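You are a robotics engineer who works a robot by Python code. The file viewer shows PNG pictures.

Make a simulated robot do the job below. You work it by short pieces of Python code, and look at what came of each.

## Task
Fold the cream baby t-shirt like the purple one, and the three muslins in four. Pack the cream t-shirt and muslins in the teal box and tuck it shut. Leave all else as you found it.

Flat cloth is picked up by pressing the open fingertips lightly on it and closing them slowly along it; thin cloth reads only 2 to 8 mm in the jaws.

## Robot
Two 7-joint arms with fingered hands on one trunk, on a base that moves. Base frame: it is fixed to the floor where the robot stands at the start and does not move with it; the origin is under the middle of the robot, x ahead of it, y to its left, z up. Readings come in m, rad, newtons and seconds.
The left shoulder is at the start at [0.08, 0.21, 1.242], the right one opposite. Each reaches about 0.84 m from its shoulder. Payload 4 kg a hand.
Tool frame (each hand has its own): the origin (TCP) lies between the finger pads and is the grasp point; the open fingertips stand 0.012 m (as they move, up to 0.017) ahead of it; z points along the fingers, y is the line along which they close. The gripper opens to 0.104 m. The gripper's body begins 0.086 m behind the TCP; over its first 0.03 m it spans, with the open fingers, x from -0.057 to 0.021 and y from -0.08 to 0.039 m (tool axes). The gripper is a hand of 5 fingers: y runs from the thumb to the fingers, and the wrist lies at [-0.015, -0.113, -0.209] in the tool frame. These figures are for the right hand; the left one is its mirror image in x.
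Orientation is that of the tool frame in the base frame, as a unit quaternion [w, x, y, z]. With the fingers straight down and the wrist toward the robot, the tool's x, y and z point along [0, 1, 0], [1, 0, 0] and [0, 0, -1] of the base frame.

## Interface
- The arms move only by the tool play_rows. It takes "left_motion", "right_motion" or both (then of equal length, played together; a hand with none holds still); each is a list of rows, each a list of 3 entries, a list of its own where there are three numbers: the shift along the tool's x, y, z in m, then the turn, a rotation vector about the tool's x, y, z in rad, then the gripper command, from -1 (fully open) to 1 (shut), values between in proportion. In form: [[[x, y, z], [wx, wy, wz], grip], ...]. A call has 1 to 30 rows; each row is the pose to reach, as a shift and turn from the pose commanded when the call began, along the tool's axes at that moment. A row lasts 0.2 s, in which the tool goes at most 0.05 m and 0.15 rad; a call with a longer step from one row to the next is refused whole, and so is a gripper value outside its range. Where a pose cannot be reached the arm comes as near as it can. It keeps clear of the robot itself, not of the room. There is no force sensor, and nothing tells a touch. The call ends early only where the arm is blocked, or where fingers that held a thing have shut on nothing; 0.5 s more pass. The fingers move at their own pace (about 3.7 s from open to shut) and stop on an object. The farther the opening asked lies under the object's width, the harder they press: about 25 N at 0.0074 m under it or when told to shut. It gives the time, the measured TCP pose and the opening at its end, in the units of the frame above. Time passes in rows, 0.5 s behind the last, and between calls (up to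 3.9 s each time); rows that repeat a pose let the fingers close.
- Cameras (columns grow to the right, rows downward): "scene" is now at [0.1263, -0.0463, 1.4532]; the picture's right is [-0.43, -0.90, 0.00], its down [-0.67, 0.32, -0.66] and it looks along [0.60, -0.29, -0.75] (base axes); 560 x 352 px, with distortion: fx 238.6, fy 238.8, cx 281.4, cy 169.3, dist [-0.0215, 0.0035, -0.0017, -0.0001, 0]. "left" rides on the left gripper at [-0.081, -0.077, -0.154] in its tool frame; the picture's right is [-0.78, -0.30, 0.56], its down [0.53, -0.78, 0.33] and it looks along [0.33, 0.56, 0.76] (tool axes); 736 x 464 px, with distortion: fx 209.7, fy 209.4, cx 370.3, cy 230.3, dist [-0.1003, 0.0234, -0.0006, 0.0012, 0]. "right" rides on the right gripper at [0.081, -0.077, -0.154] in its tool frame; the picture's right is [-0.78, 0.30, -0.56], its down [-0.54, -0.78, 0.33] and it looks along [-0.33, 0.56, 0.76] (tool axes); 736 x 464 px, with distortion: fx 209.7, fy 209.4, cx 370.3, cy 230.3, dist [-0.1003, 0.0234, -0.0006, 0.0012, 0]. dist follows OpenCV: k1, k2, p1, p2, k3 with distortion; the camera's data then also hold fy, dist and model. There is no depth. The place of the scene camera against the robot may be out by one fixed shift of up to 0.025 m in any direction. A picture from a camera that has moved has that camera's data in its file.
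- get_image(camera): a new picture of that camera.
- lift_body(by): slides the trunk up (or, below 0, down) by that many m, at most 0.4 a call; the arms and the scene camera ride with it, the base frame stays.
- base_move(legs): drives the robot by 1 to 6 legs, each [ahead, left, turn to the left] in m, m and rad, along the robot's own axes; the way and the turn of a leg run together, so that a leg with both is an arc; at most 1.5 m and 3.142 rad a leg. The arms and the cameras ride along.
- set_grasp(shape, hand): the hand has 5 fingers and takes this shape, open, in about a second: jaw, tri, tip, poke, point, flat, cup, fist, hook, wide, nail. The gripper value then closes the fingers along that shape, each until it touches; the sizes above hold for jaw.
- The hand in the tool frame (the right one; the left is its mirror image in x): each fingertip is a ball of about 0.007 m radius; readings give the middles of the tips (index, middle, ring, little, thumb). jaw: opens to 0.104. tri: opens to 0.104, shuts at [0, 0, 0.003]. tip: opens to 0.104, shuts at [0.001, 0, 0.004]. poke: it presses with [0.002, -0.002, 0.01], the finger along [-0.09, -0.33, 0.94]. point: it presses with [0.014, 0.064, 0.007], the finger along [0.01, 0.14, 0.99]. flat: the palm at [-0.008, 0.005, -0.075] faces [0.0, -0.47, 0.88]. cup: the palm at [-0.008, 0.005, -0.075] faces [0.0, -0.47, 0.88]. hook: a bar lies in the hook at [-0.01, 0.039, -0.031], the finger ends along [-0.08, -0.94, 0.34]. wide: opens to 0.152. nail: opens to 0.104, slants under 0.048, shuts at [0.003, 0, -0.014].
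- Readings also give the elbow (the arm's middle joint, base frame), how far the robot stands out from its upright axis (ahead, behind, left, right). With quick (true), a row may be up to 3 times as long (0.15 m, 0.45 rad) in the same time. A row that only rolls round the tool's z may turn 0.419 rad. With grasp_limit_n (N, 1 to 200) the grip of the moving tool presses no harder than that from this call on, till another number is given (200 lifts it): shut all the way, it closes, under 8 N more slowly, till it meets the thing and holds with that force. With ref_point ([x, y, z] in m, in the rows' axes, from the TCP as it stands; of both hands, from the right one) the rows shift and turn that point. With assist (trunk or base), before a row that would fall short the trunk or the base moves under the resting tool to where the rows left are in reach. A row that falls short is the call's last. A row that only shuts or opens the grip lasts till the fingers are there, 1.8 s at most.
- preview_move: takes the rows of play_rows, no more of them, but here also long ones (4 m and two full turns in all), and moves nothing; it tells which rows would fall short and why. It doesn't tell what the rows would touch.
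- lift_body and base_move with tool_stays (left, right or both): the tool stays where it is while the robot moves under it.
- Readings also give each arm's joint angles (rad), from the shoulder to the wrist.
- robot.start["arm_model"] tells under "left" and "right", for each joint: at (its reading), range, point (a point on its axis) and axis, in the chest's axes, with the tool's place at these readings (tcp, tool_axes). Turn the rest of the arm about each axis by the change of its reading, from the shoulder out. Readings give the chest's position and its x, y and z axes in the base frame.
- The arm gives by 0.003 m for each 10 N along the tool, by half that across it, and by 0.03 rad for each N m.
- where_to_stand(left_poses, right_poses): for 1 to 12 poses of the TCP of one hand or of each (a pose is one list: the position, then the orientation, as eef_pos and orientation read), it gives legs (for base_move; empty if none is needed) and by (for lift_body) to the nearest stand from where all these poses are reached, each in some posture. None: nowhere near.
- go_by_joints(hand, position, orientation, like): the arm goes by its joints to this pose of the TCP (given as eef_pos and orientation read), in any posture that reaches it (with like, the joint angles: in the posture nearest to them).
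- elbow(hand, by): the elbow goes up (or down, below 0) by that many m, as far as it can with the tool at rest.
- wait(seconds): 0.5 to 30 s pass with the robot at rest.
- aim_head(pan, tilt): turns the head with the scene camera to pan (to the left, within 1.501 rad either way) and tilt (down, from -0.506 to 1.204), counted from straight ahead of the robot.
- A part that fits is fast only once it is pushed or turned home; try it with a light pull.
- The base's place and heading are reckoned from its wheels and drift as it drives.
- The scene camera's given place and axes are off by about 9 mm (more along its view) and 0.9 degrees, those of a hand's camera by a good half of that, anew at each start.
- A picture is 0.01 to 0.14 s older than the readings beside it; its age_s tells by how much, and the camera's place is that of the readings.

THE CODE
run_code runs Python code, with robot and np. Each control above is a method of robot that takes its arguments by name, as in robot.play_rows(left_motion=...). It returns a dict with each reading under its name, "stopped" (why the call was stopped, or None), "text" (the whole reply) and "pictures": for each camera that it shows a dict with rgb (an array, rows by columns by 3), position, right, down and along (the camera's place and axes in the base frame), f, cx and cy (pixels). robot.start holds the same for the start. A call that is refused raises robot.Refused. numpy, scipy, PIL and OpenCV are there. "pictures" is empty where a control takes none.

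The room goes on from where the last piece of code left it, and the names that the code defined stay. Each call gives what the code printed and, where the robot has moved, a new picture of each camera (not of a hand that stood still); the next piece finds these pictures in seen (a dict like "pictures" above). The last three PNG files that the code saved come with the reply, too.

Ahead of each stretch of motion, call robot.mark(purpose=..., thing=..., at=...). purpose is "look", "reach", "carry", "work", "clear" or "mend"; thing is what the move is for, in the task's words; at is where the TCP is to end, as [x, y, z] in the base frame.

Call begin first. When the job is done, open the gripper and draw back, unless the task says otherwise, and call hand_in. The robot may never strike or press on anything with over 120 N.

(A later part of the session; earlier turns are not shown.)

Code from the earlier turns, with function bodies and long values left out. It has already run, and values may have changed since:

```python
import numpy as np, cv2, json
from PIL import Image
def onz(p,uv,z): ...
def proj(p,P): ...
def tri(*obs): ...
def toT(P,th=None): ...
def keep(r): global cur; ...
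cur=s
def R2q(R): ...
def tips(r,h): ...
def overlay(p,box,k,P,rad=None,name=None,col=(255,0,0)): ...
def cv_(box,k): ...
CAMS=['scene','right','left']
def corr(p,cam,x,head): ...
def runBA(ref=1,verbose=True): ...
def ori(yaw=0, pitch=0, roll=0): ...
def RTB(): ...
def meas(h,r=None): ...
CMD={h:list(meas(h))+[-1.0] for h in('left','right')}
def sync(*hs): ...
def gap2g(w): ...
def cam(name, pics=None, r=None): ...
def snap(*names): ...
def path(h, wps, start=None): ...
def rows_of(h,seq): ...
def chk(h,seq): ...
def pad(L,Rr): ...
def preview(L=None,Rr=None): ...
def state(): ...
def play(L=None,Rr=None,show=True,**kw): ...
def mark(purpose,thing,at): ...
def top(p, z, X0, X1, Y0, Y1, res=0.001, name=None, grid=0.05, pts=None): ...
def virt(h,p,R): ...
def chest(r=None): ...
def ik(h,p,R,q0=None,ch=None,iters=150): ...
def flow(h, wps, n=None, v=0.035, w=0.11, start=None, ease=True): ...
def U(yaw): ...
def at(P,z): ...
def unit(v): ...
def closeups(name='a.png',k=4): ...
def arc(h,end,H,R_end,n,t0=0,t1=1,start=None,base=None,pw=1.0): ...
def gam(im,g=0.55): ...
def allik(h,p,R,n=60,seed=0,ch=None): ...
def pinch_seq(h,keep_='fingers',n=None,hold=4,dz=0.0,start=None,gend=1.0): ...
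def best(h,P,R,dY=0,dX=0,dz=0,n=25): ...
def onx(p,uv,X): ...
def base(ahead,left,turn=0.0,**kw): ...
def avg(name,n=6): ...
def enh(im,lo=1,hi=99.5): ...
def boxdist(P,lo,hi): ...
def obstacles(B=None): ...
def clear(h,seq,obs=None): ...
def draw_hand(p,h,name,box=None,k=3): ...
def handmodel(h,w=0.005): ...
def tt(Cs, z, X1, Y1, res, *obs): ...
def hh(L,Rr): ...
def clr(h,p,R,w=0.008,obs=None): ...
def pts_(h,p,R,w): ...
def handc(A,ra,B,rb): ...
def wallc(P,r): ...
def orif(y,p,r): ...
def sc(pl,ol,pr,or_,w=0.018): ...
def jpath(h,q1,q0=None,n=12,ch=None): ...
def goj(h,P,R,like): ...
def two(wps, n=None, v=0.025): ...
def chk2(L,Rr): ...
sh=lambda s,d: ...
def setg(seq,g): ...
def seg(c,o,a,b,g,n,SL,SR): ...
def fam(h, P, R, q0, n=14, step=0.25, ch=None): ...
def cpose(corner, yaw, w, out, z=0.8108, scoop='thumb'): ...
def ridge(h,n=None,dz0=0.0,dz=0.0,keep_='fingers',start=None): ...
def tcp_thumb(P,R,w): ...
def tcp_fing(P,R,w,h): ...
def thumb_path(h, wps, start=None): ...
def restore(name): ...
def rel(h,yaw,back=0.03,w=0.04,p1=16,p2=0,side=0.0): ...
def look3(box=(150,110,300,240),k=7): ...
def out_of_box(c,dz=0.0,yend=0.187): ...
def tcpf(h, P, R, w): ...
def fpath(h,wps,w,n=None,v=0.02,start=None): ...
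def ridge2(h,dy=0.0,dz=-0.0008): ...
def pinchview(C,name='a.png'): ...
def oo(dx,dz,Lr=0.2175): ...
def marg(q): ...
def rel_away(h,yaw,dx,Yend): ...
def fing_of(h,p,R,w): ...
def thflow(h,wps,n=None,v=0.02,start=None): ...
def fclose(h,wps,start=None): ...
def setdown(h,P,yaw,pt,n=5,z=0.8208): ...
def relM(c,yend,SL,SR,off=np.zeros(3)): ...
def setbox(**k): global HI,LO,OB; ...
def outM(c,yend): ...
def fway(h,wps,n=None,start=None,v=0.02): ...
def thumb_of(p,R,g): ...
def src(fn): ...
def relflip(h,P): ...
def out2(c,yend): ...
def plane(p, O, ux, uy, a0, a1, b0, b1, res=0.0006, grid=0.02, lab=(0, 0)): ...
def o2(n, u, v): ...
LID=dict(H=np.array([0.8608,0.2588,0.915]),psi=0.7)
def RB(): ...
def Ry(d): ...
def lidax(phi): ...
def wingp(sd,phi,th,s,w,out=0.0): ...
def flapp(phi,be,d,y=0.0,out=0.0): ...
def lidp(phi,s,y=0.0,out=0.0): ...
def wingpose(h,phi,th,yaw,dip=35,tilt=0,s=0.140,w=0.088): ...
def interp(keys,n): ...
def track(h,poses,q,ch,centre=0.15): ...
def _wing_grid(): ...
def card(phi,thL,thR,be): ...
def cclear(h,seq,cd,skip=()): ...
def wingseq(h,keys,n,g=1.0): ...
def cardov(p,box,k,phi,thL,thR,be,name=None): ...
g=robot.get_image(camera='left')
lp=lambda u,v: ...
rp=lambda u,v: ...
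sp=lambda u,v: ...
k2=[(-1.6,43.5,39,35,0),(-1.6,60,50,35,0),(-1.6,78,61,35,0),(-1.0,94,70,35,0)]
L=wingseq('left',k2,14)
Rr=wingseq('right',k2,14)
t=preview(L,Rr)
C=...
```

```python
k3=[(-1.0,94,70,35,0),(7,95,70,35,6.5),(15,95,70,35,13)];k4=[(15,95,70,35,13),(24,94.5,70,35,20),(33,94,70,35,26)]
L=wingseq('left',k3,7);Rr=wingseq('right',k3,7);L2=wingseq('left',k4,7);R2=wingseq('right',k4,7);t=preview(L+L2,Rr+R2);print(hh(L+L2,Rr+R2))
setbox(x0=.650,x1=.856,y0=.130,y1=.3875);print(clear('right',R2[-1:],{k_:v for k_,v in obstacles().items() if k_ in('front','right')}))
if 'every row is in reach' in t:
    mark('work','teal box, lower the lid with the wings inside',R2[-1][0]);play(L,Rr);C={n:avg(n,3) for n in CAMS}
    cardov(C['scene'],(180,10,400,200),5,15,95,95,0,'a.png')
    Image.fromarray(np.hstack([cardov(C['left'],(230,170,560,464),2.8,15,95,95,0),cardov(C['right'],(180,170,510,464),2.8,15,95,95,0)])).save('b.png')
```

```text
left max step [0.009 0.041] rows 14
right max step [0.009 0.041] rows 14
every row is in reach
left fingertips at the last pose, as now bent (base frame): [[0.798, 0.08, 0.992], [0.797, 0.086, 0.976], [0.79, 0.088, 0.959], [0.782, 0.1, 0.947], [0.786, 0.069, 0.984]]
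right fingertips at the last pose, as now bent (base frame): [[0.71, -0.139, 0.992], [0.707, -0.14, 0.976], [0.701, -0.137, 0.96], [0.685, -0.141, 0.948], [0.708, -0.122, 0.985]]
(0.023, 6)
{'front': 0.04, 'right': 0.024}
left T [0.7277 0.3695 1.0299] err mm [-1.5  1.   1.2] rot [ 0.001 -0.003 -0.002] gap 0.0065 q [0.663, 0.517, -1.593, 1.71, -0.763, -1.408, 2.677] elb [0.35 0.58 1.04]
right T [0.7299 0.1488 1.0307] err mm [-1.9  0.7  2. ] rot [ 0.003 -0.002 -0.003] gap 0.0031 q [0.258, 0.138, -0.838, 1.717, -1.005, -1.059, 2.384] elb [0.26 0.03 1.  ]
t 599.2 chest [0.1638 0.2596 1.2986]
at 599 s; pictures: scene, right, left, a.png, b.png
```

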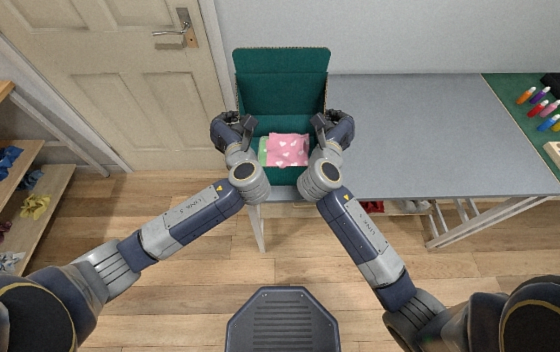

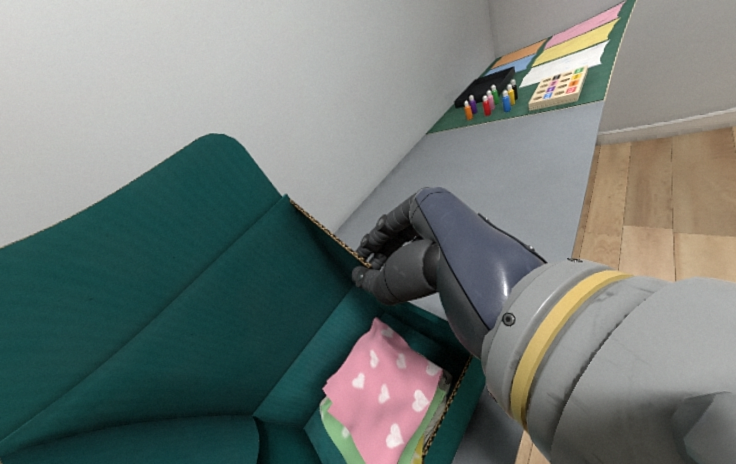

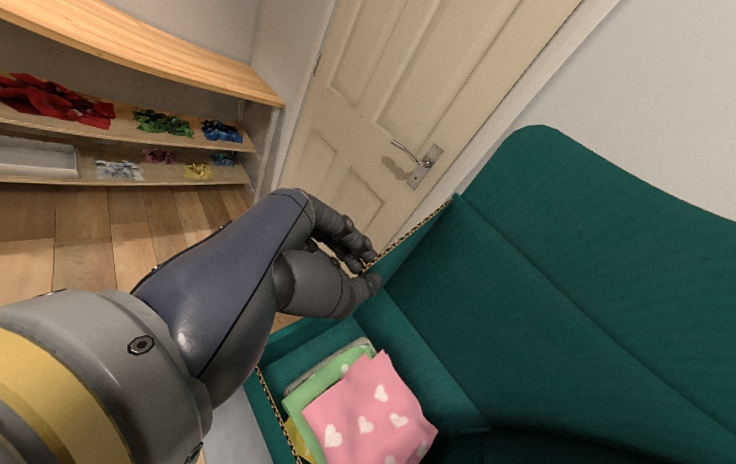

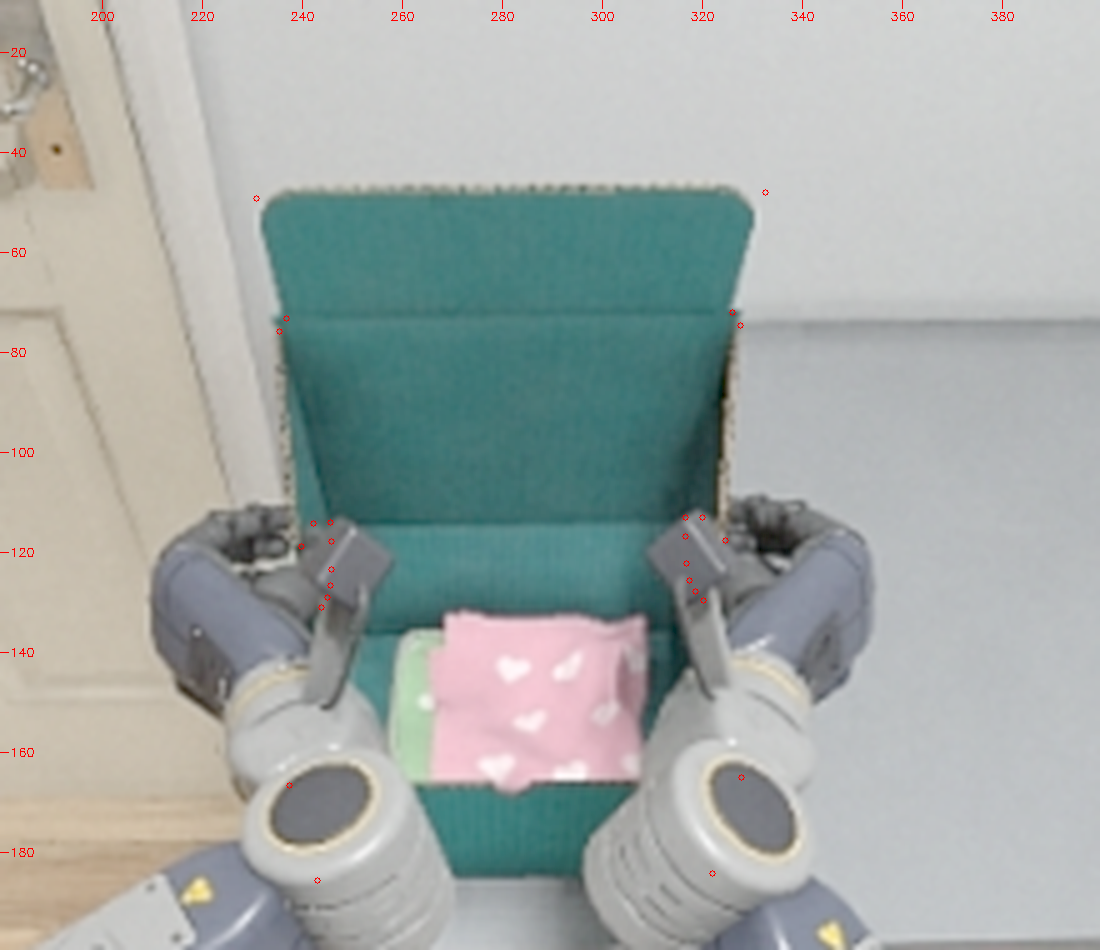

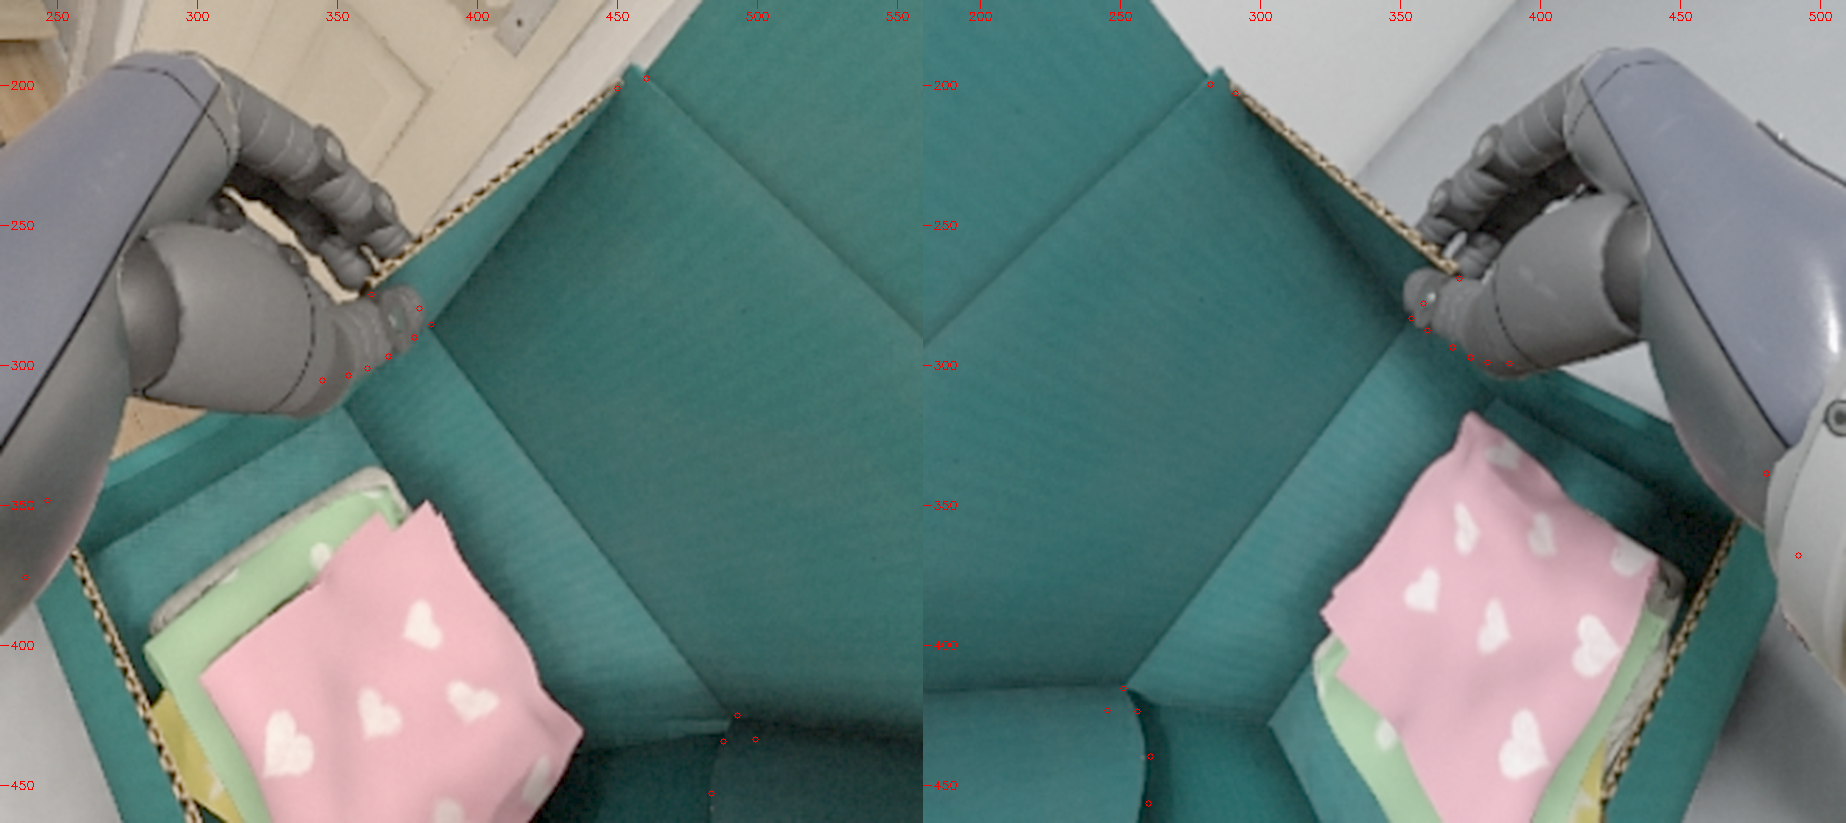

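```python
k4=[(15,95,70,35,13),(24,94.5,69,35,18.5),(33,94,68,35,23)]
L=wingseq('left',k4,8);Rr=wingseq('right',k4,8);t=preview(L,Rr)
if 'every row is in reach' in t:
    play(L,Rr);C={n:avg(n,3) for n in CAMS}
    cardov(C['scene'],(180,40,400,230),5,33,94,94,0,'a.png')
    Image.fromarray(np.hstack([cardov(C['left'],(230,130,560,464),2.8,33,94,94,0),cardov(C['right'],(180,130,510,464),2.8,33,94,94,0)])).save('b.png')
```

```text
left max step [0.008 0.03 ] rows 8
right max step [0.008 0.03 ] rows 8
every row is in reach
left fingertips at the last pose, as now bent (base frame): [[0.798, 0.08, 0.992], [0.797, 0.086, 0.976], [0.79, 0.088, 0.959], [0.781, 0.101, 0.948], [0.785, 0.069, 0.984]]
right fingertips at the last pose, as now bent (base frame): [[0.711, -0.138, 0.992], [0.707, -0.14, 0.976], [0.7, -0.137, 0.96], [0.684, -0.141, 0.949], [0.709, -0.122, 0.985]]
left T [0.6985 0.3711 0.9866] err mm [-1.5  1.4  1.3] rot [ 0.002 -0.001 -0.005] gap 0.0065 q [0.93, 0.436, -1.955, 1.587, -1.098, -1.319, 3.011] elb [0.31 0.59 1.03]
right T [0.7011 0.1469 0.9871] err mm [-1.6  0.7  1.8] rot [0.002 0.003 0.002] gap 0.0028 q [0.312, -0.103, -0.771, 1.588, -1.562, -0.763, 2.866] elb [0.19 0.05 1.  ]
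t 601.2 chest [0.1635 0.2596 1.2988]
at 601 s; pictures: scene, right, left, a.png, b.png
```

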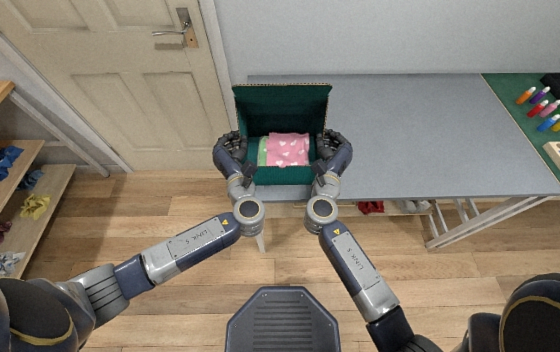

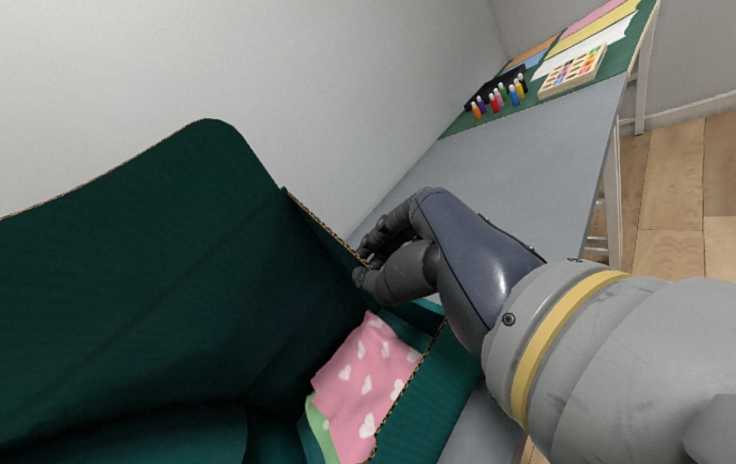

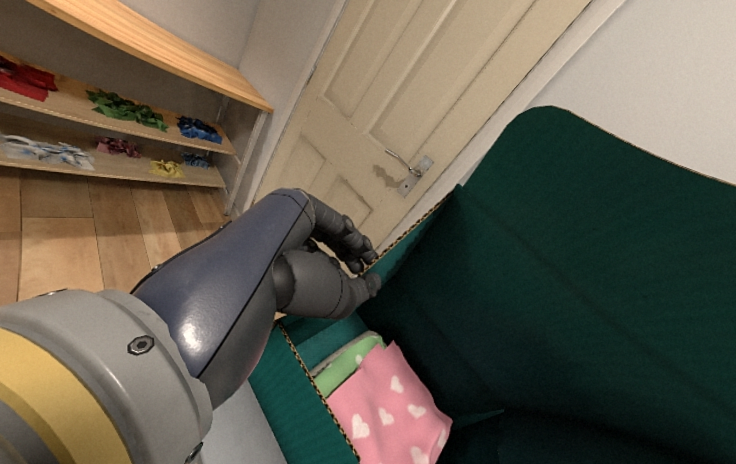

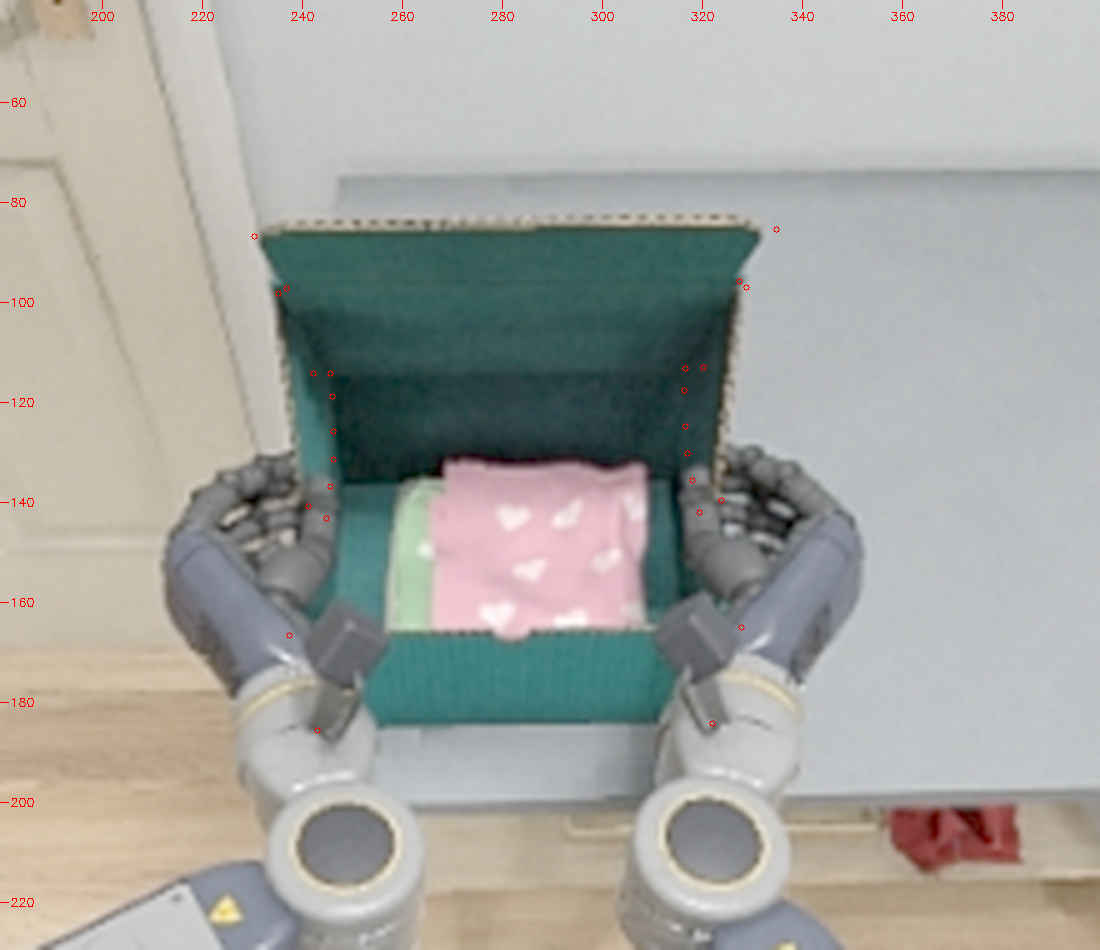

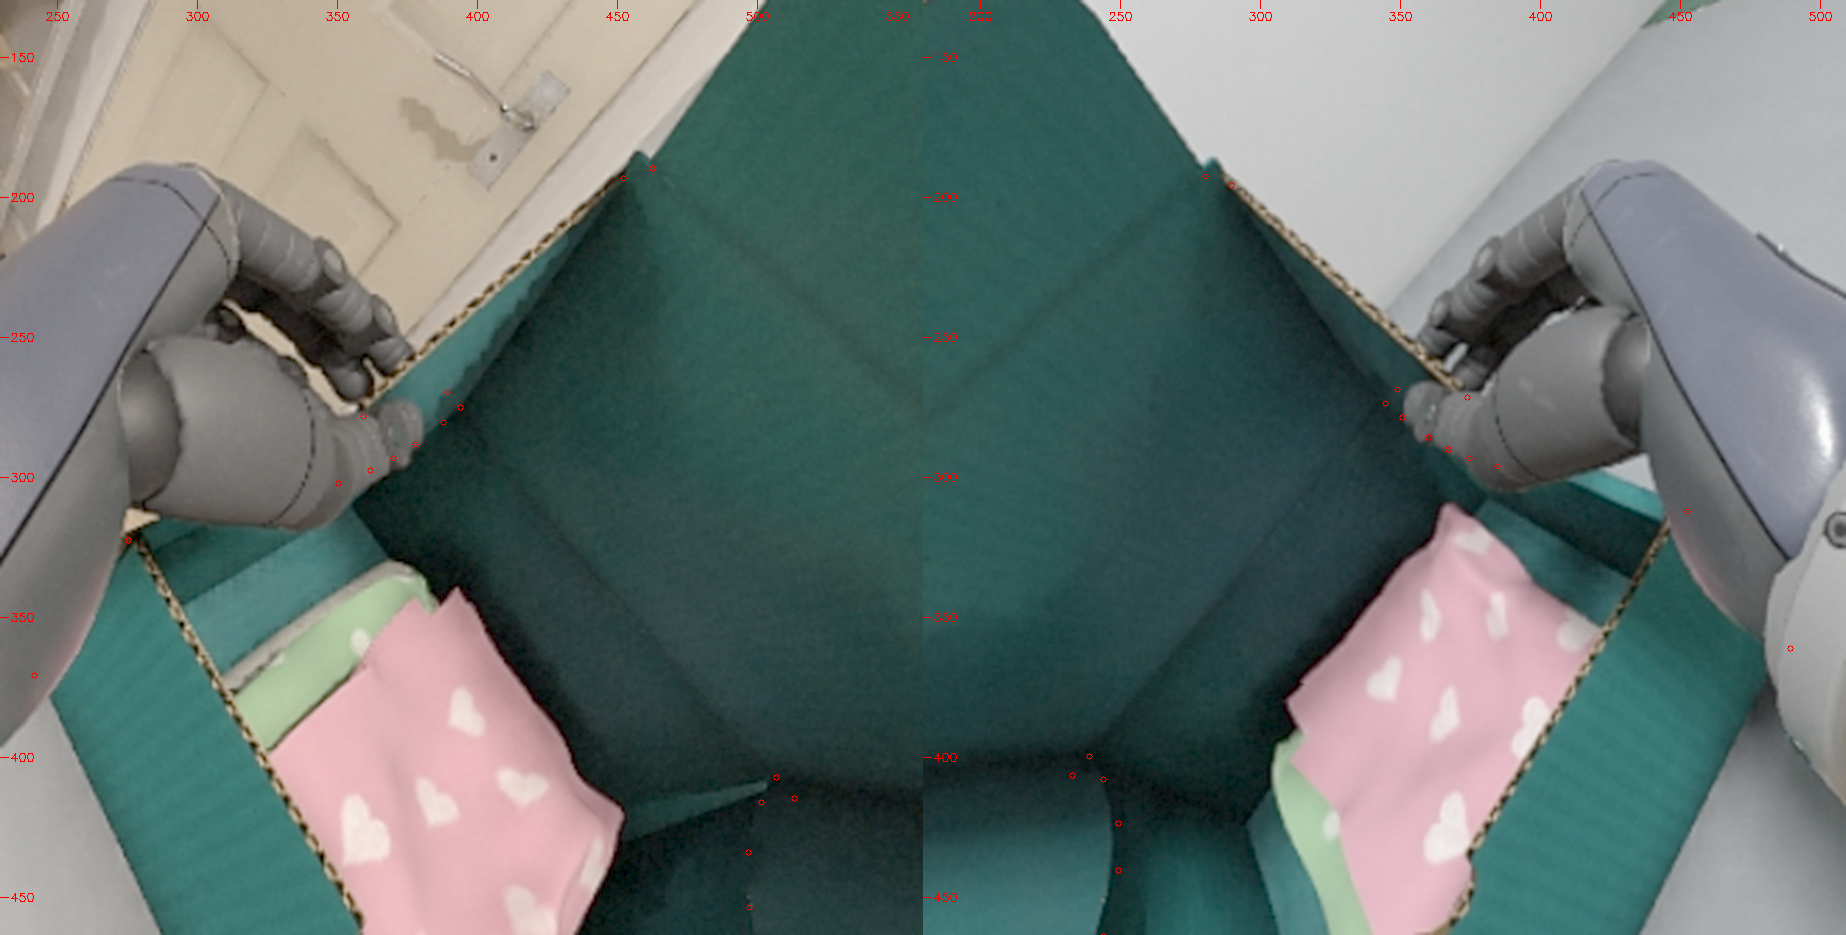

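```python
def tipsT(h,w):
    s=1 if h=='right' else -1
    return np.array([[0.006*s,w/2+0.007,0.0035],[-0.011*s,w/2+0.007,0.004],[-0.028*s,w/2+0.008,0.0]])
def flappose(phi,be,R,w,d=0.05,y=-0.025,gapn=0.0,h='right'):
    P=flapp(phi,be,d,y);no=flapp(phi,be,d,y,1)-P;T=tipsT(h,w)@R.T
    p=P-T[1];p=p+no*(0.0085+gapn-((p+T-P)@no).min());return p,R,gap2g(w)
wF=0.05;YF=10
def flapseq(keys,n,w=wF):
    K=np.array(keys,float);u=np.arange(1,n+1)/n;u=0.55*u+0.45*(3*u*u-2*u**3)
    fp=lambda k:flappose(k[0],k[1],ori(YF,k[2]),w,d=k[3],gapn=k[4])
    t=np.concatenate([[0],np.cumsum(np.linalg.norm(np.diff([fp(k)[0] for k in K],axis=0),axis=1))])
    return [fp([np.interp(x*t[-1],t,K[:,j]) for j in range(K.shape[1])]) for x in u]
p0,R0_,g0=CMD['right'];pre=flappose(33,0,ori(YF,32),wF,d=0.058,gapn=0.008)
Ra=path('right',[(None,None,gap2g(0.026),4)])
Ra+=flow('right',[(p0-R0_[:,2]*0.042+[0,-0.004,0.004],None,gap2g(0.03)),(np.array([0.635,0.10,1.075]),ori(-32,18,38),gap2g(0.04)),(np.array([0.645,0.16,1.17]),ori(0,28,10),gap2g(wF)),(pre[0]-pre[1][:,2]*0.042,pre[1],None),(pre[0],None,None)],n=24,start=Ra[-1])
kf=[(33,0,32,0.058,0.008),(33,5,33,0.058,0),(33,30,37,0.057,0),(33,60,40,0.055,0),(33,85,42,0.052,0),(33,108,44,0.05,0)]
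kl=[(33,108,44,0.05,0),(45,108,48,0.049,0),(58,108,53,0.048,0),(70,108,58,0.047,0)]
Rf=flapseq(kf,14);Rl=flapseq(kl,12)
t=preview(None,Ra+Rf+Rl);print(hh(None,Ra),hh(None,Rf),cclear('right',Ra,card(33,94,91,0)),cclear('right',Ra[12:],card(33,94,91,0)))
for k in kf+kl:
    ps=flappose(k[0],k[1],ori(YF,k[2]),wF,d=k[3],gapn=k[4]);print(k[:2],ps[0].round(3),cclear('right',[ps],card(k[0],91,91,k[1])),cclear('left',[CMD['left']],card(33,94,91,k[1]),skip=('wingL',)) if k[0]==33 else '',clear('right',[ps],{k_:v for k_,v in obstacles().items() if k_ in('front','right')}))
ms,Q,pts=track('right',[(p,R) for p,R,g in Ra+Rf+Rl],np.array(cur['right_joint angles']),chest());print(ms[::3],Q[len(Ra)],Q[-1])
```

```text
right max step [0.031 0.1  ] rows 54
every row is in reach
right fingertips at the last pose, as now bent (base frame): [[0.686, -0.014, 0.918], [0.682, -0.031, 0.916], [0.673, -0.045, 0.914], [0.661, -0.058, 0.923], [0.674, -0.018, 0.903]]
(0.041, 3) (0.009, 13) {'wingR': (-0.005, 0), 'flap': (0.008, 27)} {'flap': (0.008, 15)}
(33, 0) [0.699 0.239 1.128] {'flap': (0.008, 0)} {} {}
(33, 5) [0.687 0.239 1.121] {'flap': (0.0, 0)} {} {}
(33, 30) [0.669 0.239 1.101] {'flap': (0.0, 0)} {} {}
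(33, 60) [0.661 0.239 1.071] {'flap': (0.0, 0)} {} {}
(33, 85) [0.667 0.239 1.048] {'flap': (0.0, 0)} {} {}
(33, 108) [0.68  0.239 1.03 ] {'lid': (0.032, 0), 'flap': (0.0, 0)} {'flap': (0.022, 0)} {}
(33, 108) [0.68  0.239 1.03 ] {'lid': (0.032, 0), 'flap': (0.0, 0)} {'flap': (0.022, 0)} {}
(45, 108) [0.657 0.239 0.996] {'lid': (0.027, 0), 'flap': (0.0, 0)}  {'front': 0.048}
(58, 108) [0.64  0.239 0.954] {'lid': (0.021, 0), 'flap': (0.0, 0)}  {'front': 0.021}
(70, 108) [0.634 0.24  0.912] {'lid': (0.016, 0), 'flap': (0.0, 0)}  {'front': 0.014}
[0.13, 0.13, 0.22, 0.59, 0.41, 0.3, 0.24, 0.29, 0.47, 0.59, 0.54, 0.51, 0.56, 0.65, 0.7, 0.75, 0.88, 0.67] [-0.29  0.39 -0.25  1.99 -0.3  -1.22  0.33] [-0.53 -0.2  -0.12  1.43 -2.29 -0.64  2.33]
at 601 s; pictures: scene
```

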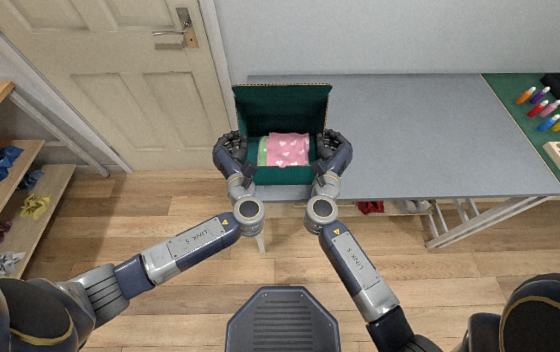

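```python
YF=16;YY=-0.042
def flapseq(keys,n,w=wF):
    K=np.array(keys,float);u=np.arange(1,n+1)/n;u=0.55*u+0.45*(3*u*u-2*u**3)
    fp=lambda k:flappose(k[0],k[1],ori(YF,k[2]),w,d=k[3],gapn=k[4],y=YY)
    t=np.concatenate([[0],np.cumsum(np.linalg.norm(np.diff([fp(k)[0] for k in K],axis=0),axis=1))])
    return [fp([np.interp(x*t[-1],t,K[:,j]) for j in range(K.shape[1])]) for x in u]
pre=flappose(33,0,ori(YF,32),wF,d=0.058,gapn=0.008,y=YY)
Ra=path('right',[(None,None,gap2g(0.026),4)])
Ra+=flow('right',[(p0-R0_[:,2]*0.042+[0,-0.004,0.004],None,gap2g(0.03)),(np.array([0.635,0.11,1.075]),ori(-30,18,38),gap2g(0.04)),(np.array([0.642,0.16,1.165]),ori(4,28,10),gap2g(wF)),(pre[0]-pre[1][:,2]*0.042,pre[1],None),(pre[0],None,None)],n=24,start=Ra[-1])
Rf=flapseq(kf,14);Rl=flapseq(kl,12)
t=preview(None,Ra+Rf+Rl);print(hh(None,Ra),hh(None,Rf),cclear('right',Ra[3:],card(33,94,91,0)),cclear('right',Ra[3:],card(33,94,94,0)),cclear('right',Ra[12:],card(33,94,91,0)))
if 'every row is in reach' in t and hh(None,Rf)[0]>0.02:
    mark('reach','teal box, tuck flap',pre[0]);play(None,Ra);C={n:avg(n,3) for n in CAMS}
    cardov(C['scene'],(180,40,400,230),5,33,94,91,0,'a.png')
    Image.fromarray(np.hstack([cardov(C['left'],(330,30,736,464),2.2,33,94,91,0),cardov(C['right'],(80,30,486,464),2.2,33,94,91,0)])).save('b.png')
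```

```text
right max step [0.027 0.099] rows 54
every row is in reach
right fingertips at the last pose, as now bent (base frame): [[0.677, -0.031, 0.918], [0.674, -0.047, 0.917], [0.667, -0.063, 0.914], [0.656, -0.077, 0.923], [0.665, -0.035, 0.903]]
(0.041, 3) (0.041, 13) {'wingR': (0.004, 0), 'flap': (0.008, 24)} {'wingR': (0.004, 1), 'flap': (0.008, 24)} {'flap': (0.008, 15)}
left T [0.6988 0.3709 0.9866] err mm [-1.2  1.2  1.3] rot [ 0.004 -0.001 -0.006] gap 0.0037 q [0.93, 0.436, -1.957, 1.588, -1.096, -1.319, 3.009] elb [0.31 0.59 1.03]
right T [0.6995 0.2194 1.1304] err mm [-0.1  0.6  1.1] rot [ 0.001 -0.     0.004] gap 0.0487 q [-0.168, 0.386, -0.229, 2.028, -0.07, -1.208, 0.141] elb [0.34 0.06 1.01]
t 609.0 chest [0.1645 0.2601 1.2987]
at 609 s; pictures: scene, right, a.png, b.png
```

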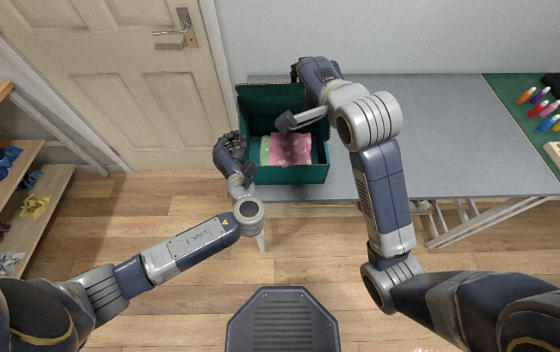

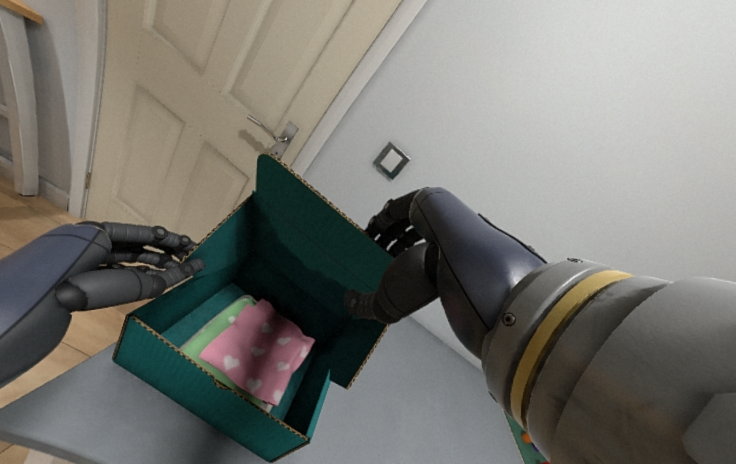

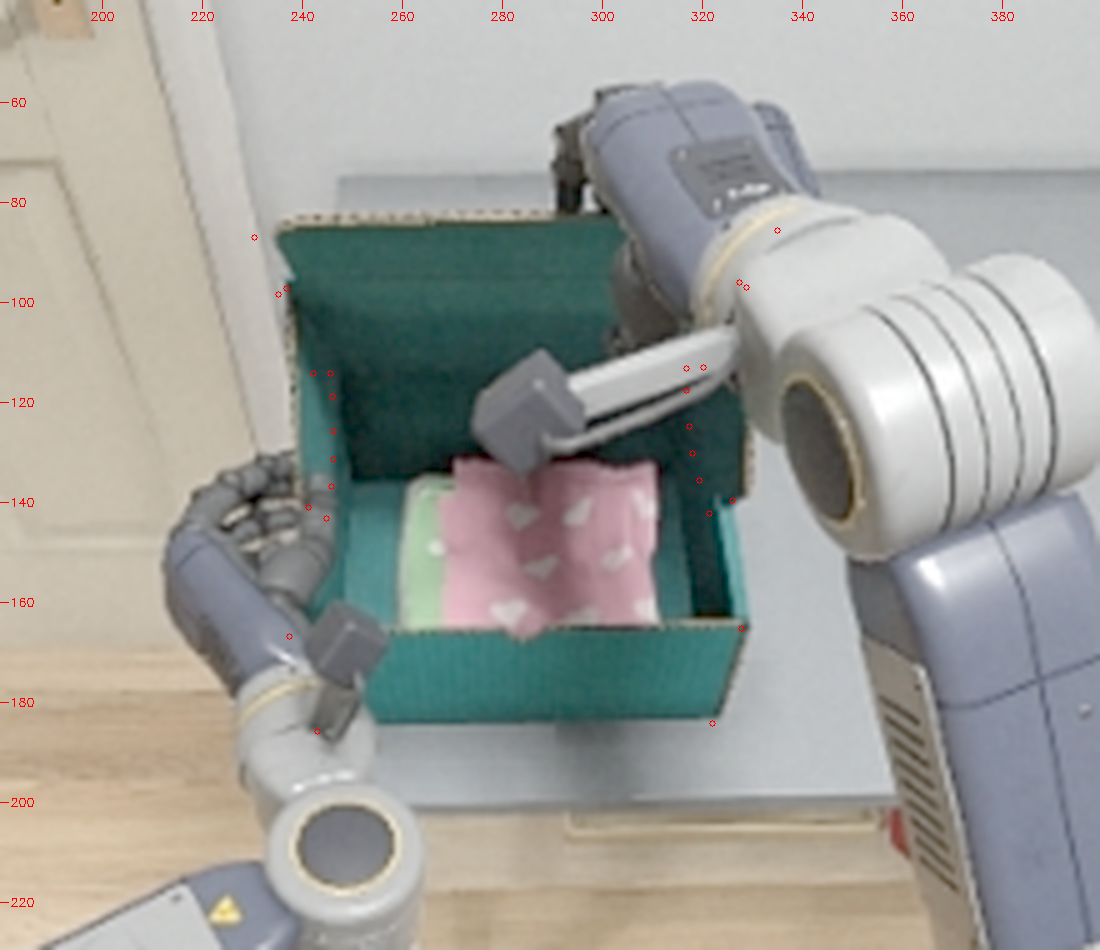

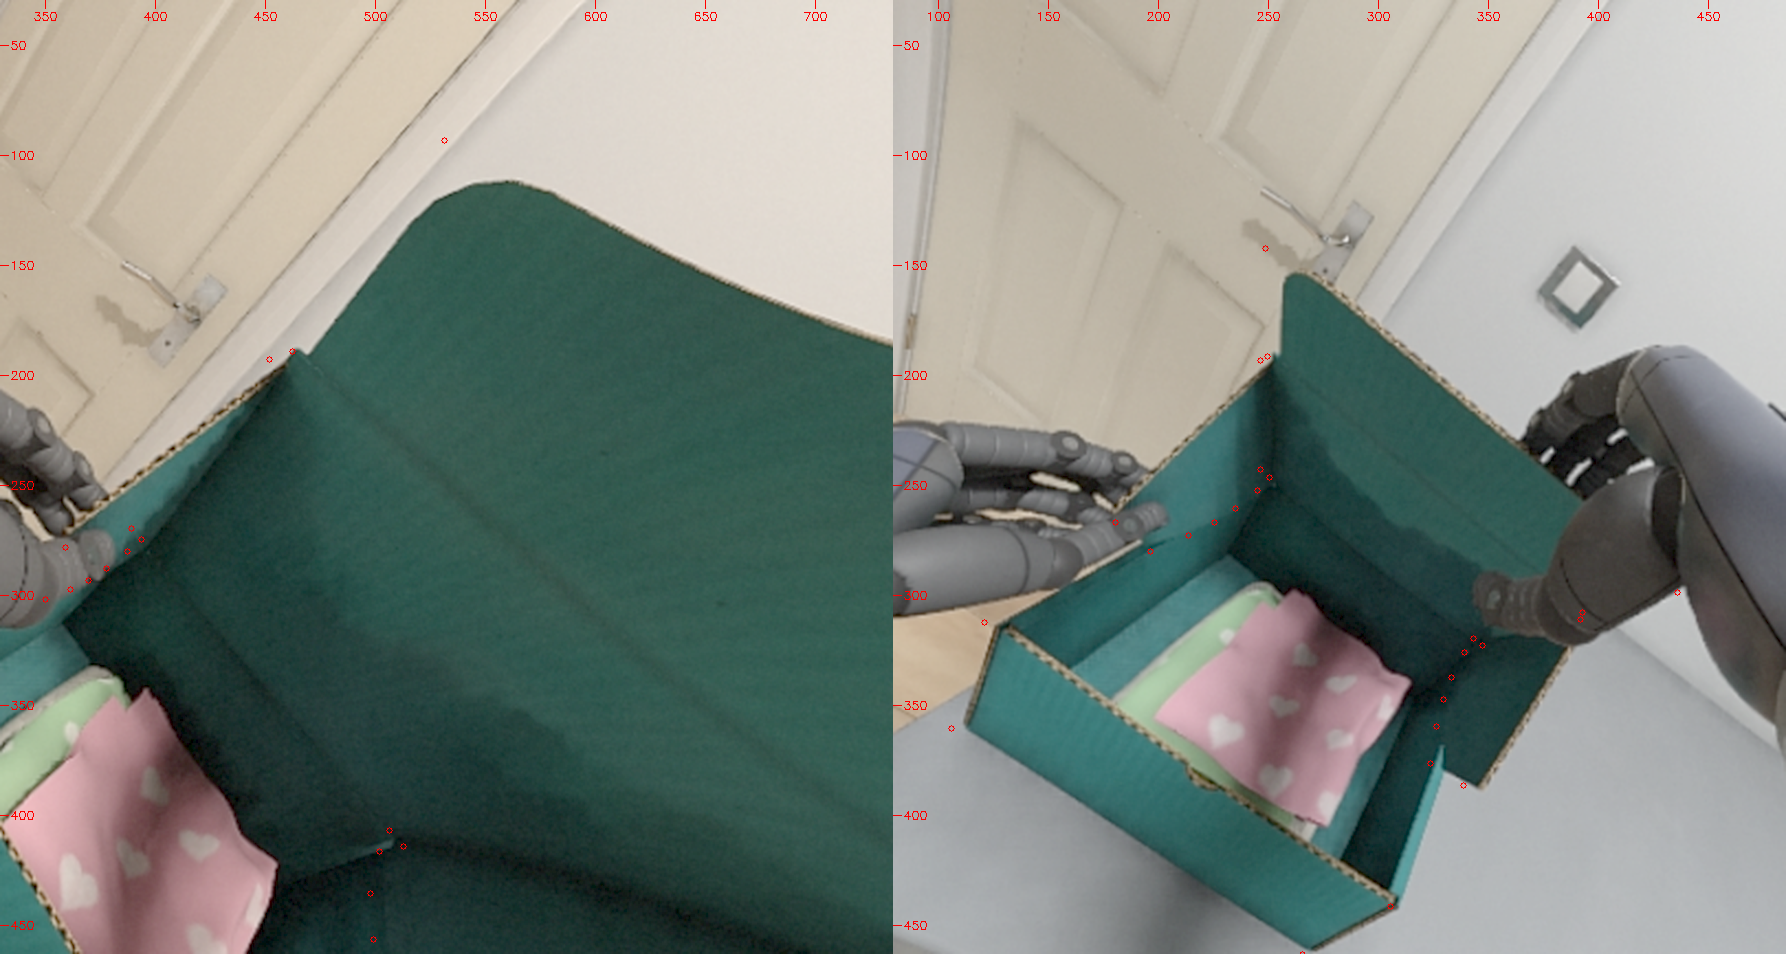

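```python
from scipy.optimize import least_squares
def boxp(x,y,z): return LID['H']+RB()@np.array([x,y,z])
def fitbox(obs,x0,free=(0,1,2,3)):
    # obs: (camera, pixel, function of (phi,be) giving the point)
    x0=np.array(x0,float)
    def res(v):
        x=x0.copy();x[list(free)]=v;LID['H']=np.array([x[0],x[1],0.915]);LID['psi']=x[2]
        return np.concatenate([(np.array(proj(c,np.array([fn(x[3],x[4])]))[0])-np.array(uv)) for (c,uv),fn in obs])
    s=least_squares(res,x0[list(free)],x_scale=np.array([.001,.001,.3,.3,1])[list(free)]);r=res(s.x);x=x0.copy();x[list(free)]=s.x;print(x.round(4),r.reshape(-1,2).round(1).tolist());return x
rp=lambda u,v:(C['right'],(80+(u-893)/2.2-0.5,30+v/2.2-0.5));lp=lambda u,v:(C['left'],(330+u/2.2-0.5,30+v/2.2-0.5));sp=lambda u,v:(C['scene'],(180+u/5-0.5,40+v/5-0.5))
FLt=lambda a,b:boxp(-0.2045,0.1285,0.0005);FRt=lambda a,b:boxp(-0.2045,-0.1285,0.0005);FLb=lambda a,b:boxp(-0.2045,0.1285,-0.11);FRb=lambda a,b:boxp(-0.2045,-0.1285,-0.11);TL=lambda a,b:lidp(a,0.2005,0.117)
xb=fitbox([(rp(997,626),FLt),(rp(1399,906),FRt),(rp(965,724),FLb),(rp(1311,950),FRb),(rp(1276,354),TL),(lp(297,349),TL),(sp(748,622),FRt),(sp(720,717),FRb),(sp(288,281),TL),(lp(393,840),lambda a,b:boxp(-0.002,-0.1195,0))],[0.854,0.255,0.7,33,0])
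cardov(C['right'],(80,100,486,464),3,xb[3],90,90,0,'b.png');print(toT(tips(cur,'right')).round(4))
P=flapp(xb[3],0,0);no=flapp(xb[3],0,0,0,1)-P;ud=flapp(xb[3],0,1)-P;print([(round(float((t_-P)@no),4),round(float((t_-P)@ud),4)) for t_ in toT(tips(cur,'right'))])
```

```text
[ 0.8564  0.2554  0.7357 32.0468  0.    ] [[0.4, -0.1], [-0.4, -0.3], [0.3, 0.6], [1.1, 0.5], [-0.8, -1.1], [-0.6, -0.4], [0.3, 0.6], [0.0, 0.1], [-0.7, -0.5], [1.6, -0.0]]
[[0.7248 0.2324 1.1437]
 [0.7303 0.2173 1.1444]
 [0.7348 0.2011 1.1472]
 [0.7334 0.184  1.1583]
 [0.6751 0.2124 1.1109]]
[(0.0096, 0.0633), (0.0144, 0.0611), (0.0195, 0.0613), (0.0241, 0.0715), (-0.0503, 0.0621)]
at 609 s; pictures: b.png
```

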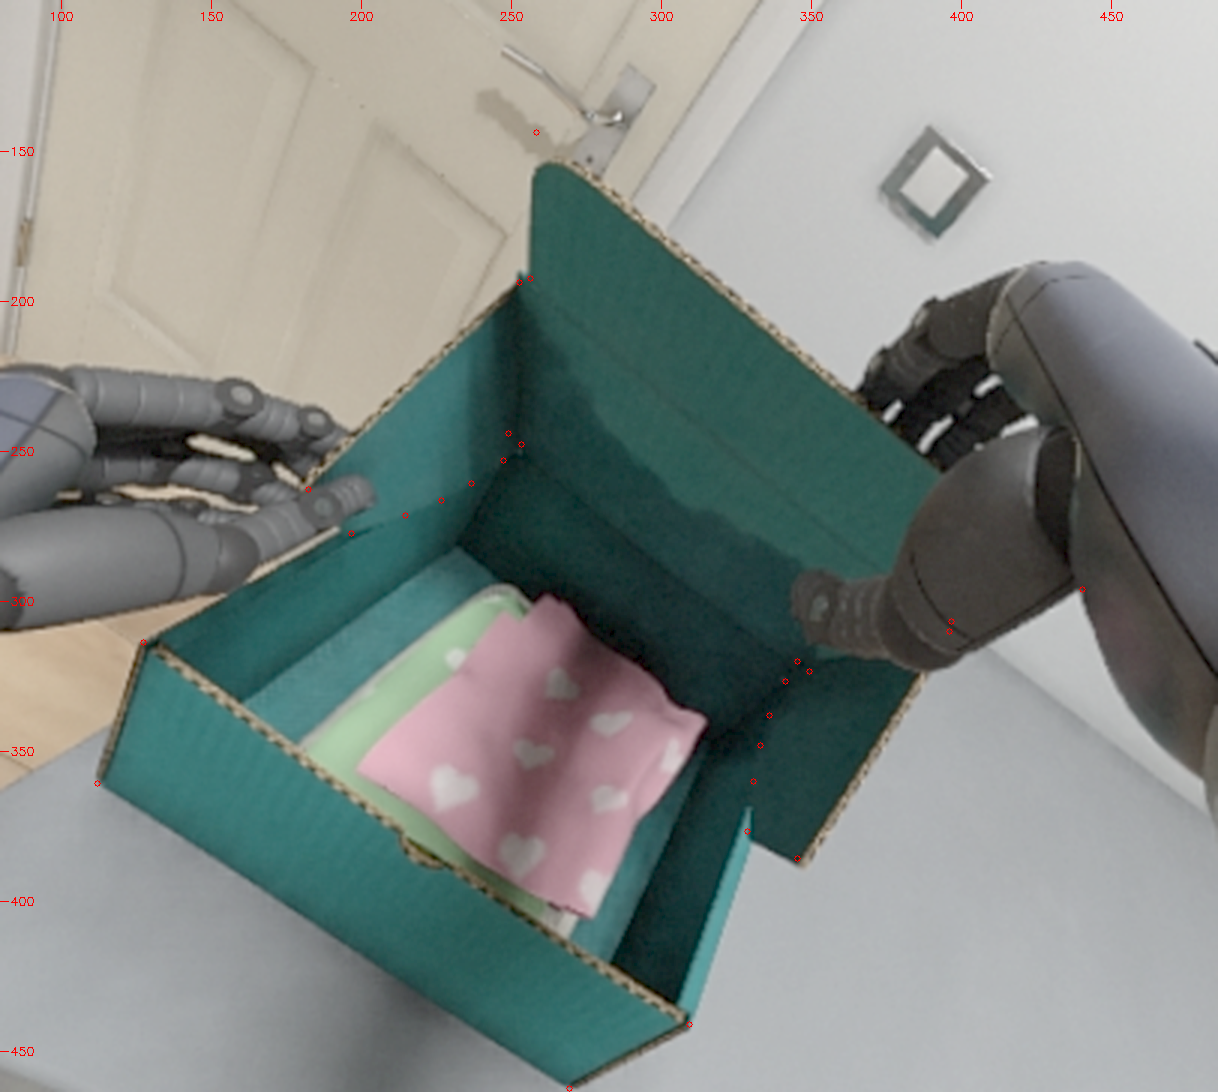

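```python
YY=-0.038;PH=32.2
kf1=[(PH,0,32,0.060,0.001),(PH,20,35,0.059,0),(PH,45,39,0.057,0)]
Rf=flapseq(kf1,8);t=preview(None,Rf);print(hh(None,Rf))
if 'every row is in reach' in t:
    mark('work','teal box, fold the tuck flap down',flapseq([(PH,100,44,0.05,0),(PH,108,44,0.05,0)],1)[0][0]);play(None,Rf);C={n:avg(n,3) for n in CAMS}
    cardov(C['scene'],(180,40,400,230),5,PH,90,90,45,'a.png')
    Image.fromarray(np.hstack([cardov(C['left'],(230,30,736,464),2,PH,90,90,45),cardov(C['right'],(30,30,486,464),2,PH,90,90,45)])).save('b.png')
```

```text
right max step [0.008 0.019] rows 8
every row is in reach
right fingertips at the last pose, as now bent (base frame): [[0.727, -0.048, 1.106], [0.726, -0.065, 1.107], [0.723, -0.08, 1.11], [0.714, -0.096, 1.121], [0.677, -0.048, 1.068]]
(0.07, 7)
left T [0.6991 0.3704 0.9857] err mm [-0.9  0.7  0.4] rot [ 0.005  0.002 -0.006] gap 0.0053 q [0.927, 0.436, -1.953, 1.585, -1.096, -1.318, 3.011] elb [0.31 0.59 1.03]
right T [0.6668 0.2192 1.0939] err mm [-0.3  0.9  4.7] rot [-0.009 -0.    -0.001] gap 0.0499 q [-0.171, 0.065, -0.251, 2.108, -0.176, -0.846, 0.166] elb [0.24 0.04 1.  ]
t 611.1 chest [0.1642 0.2599 1.2988]
at 611 s; pictures: scene, right, a.png, b.png
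```

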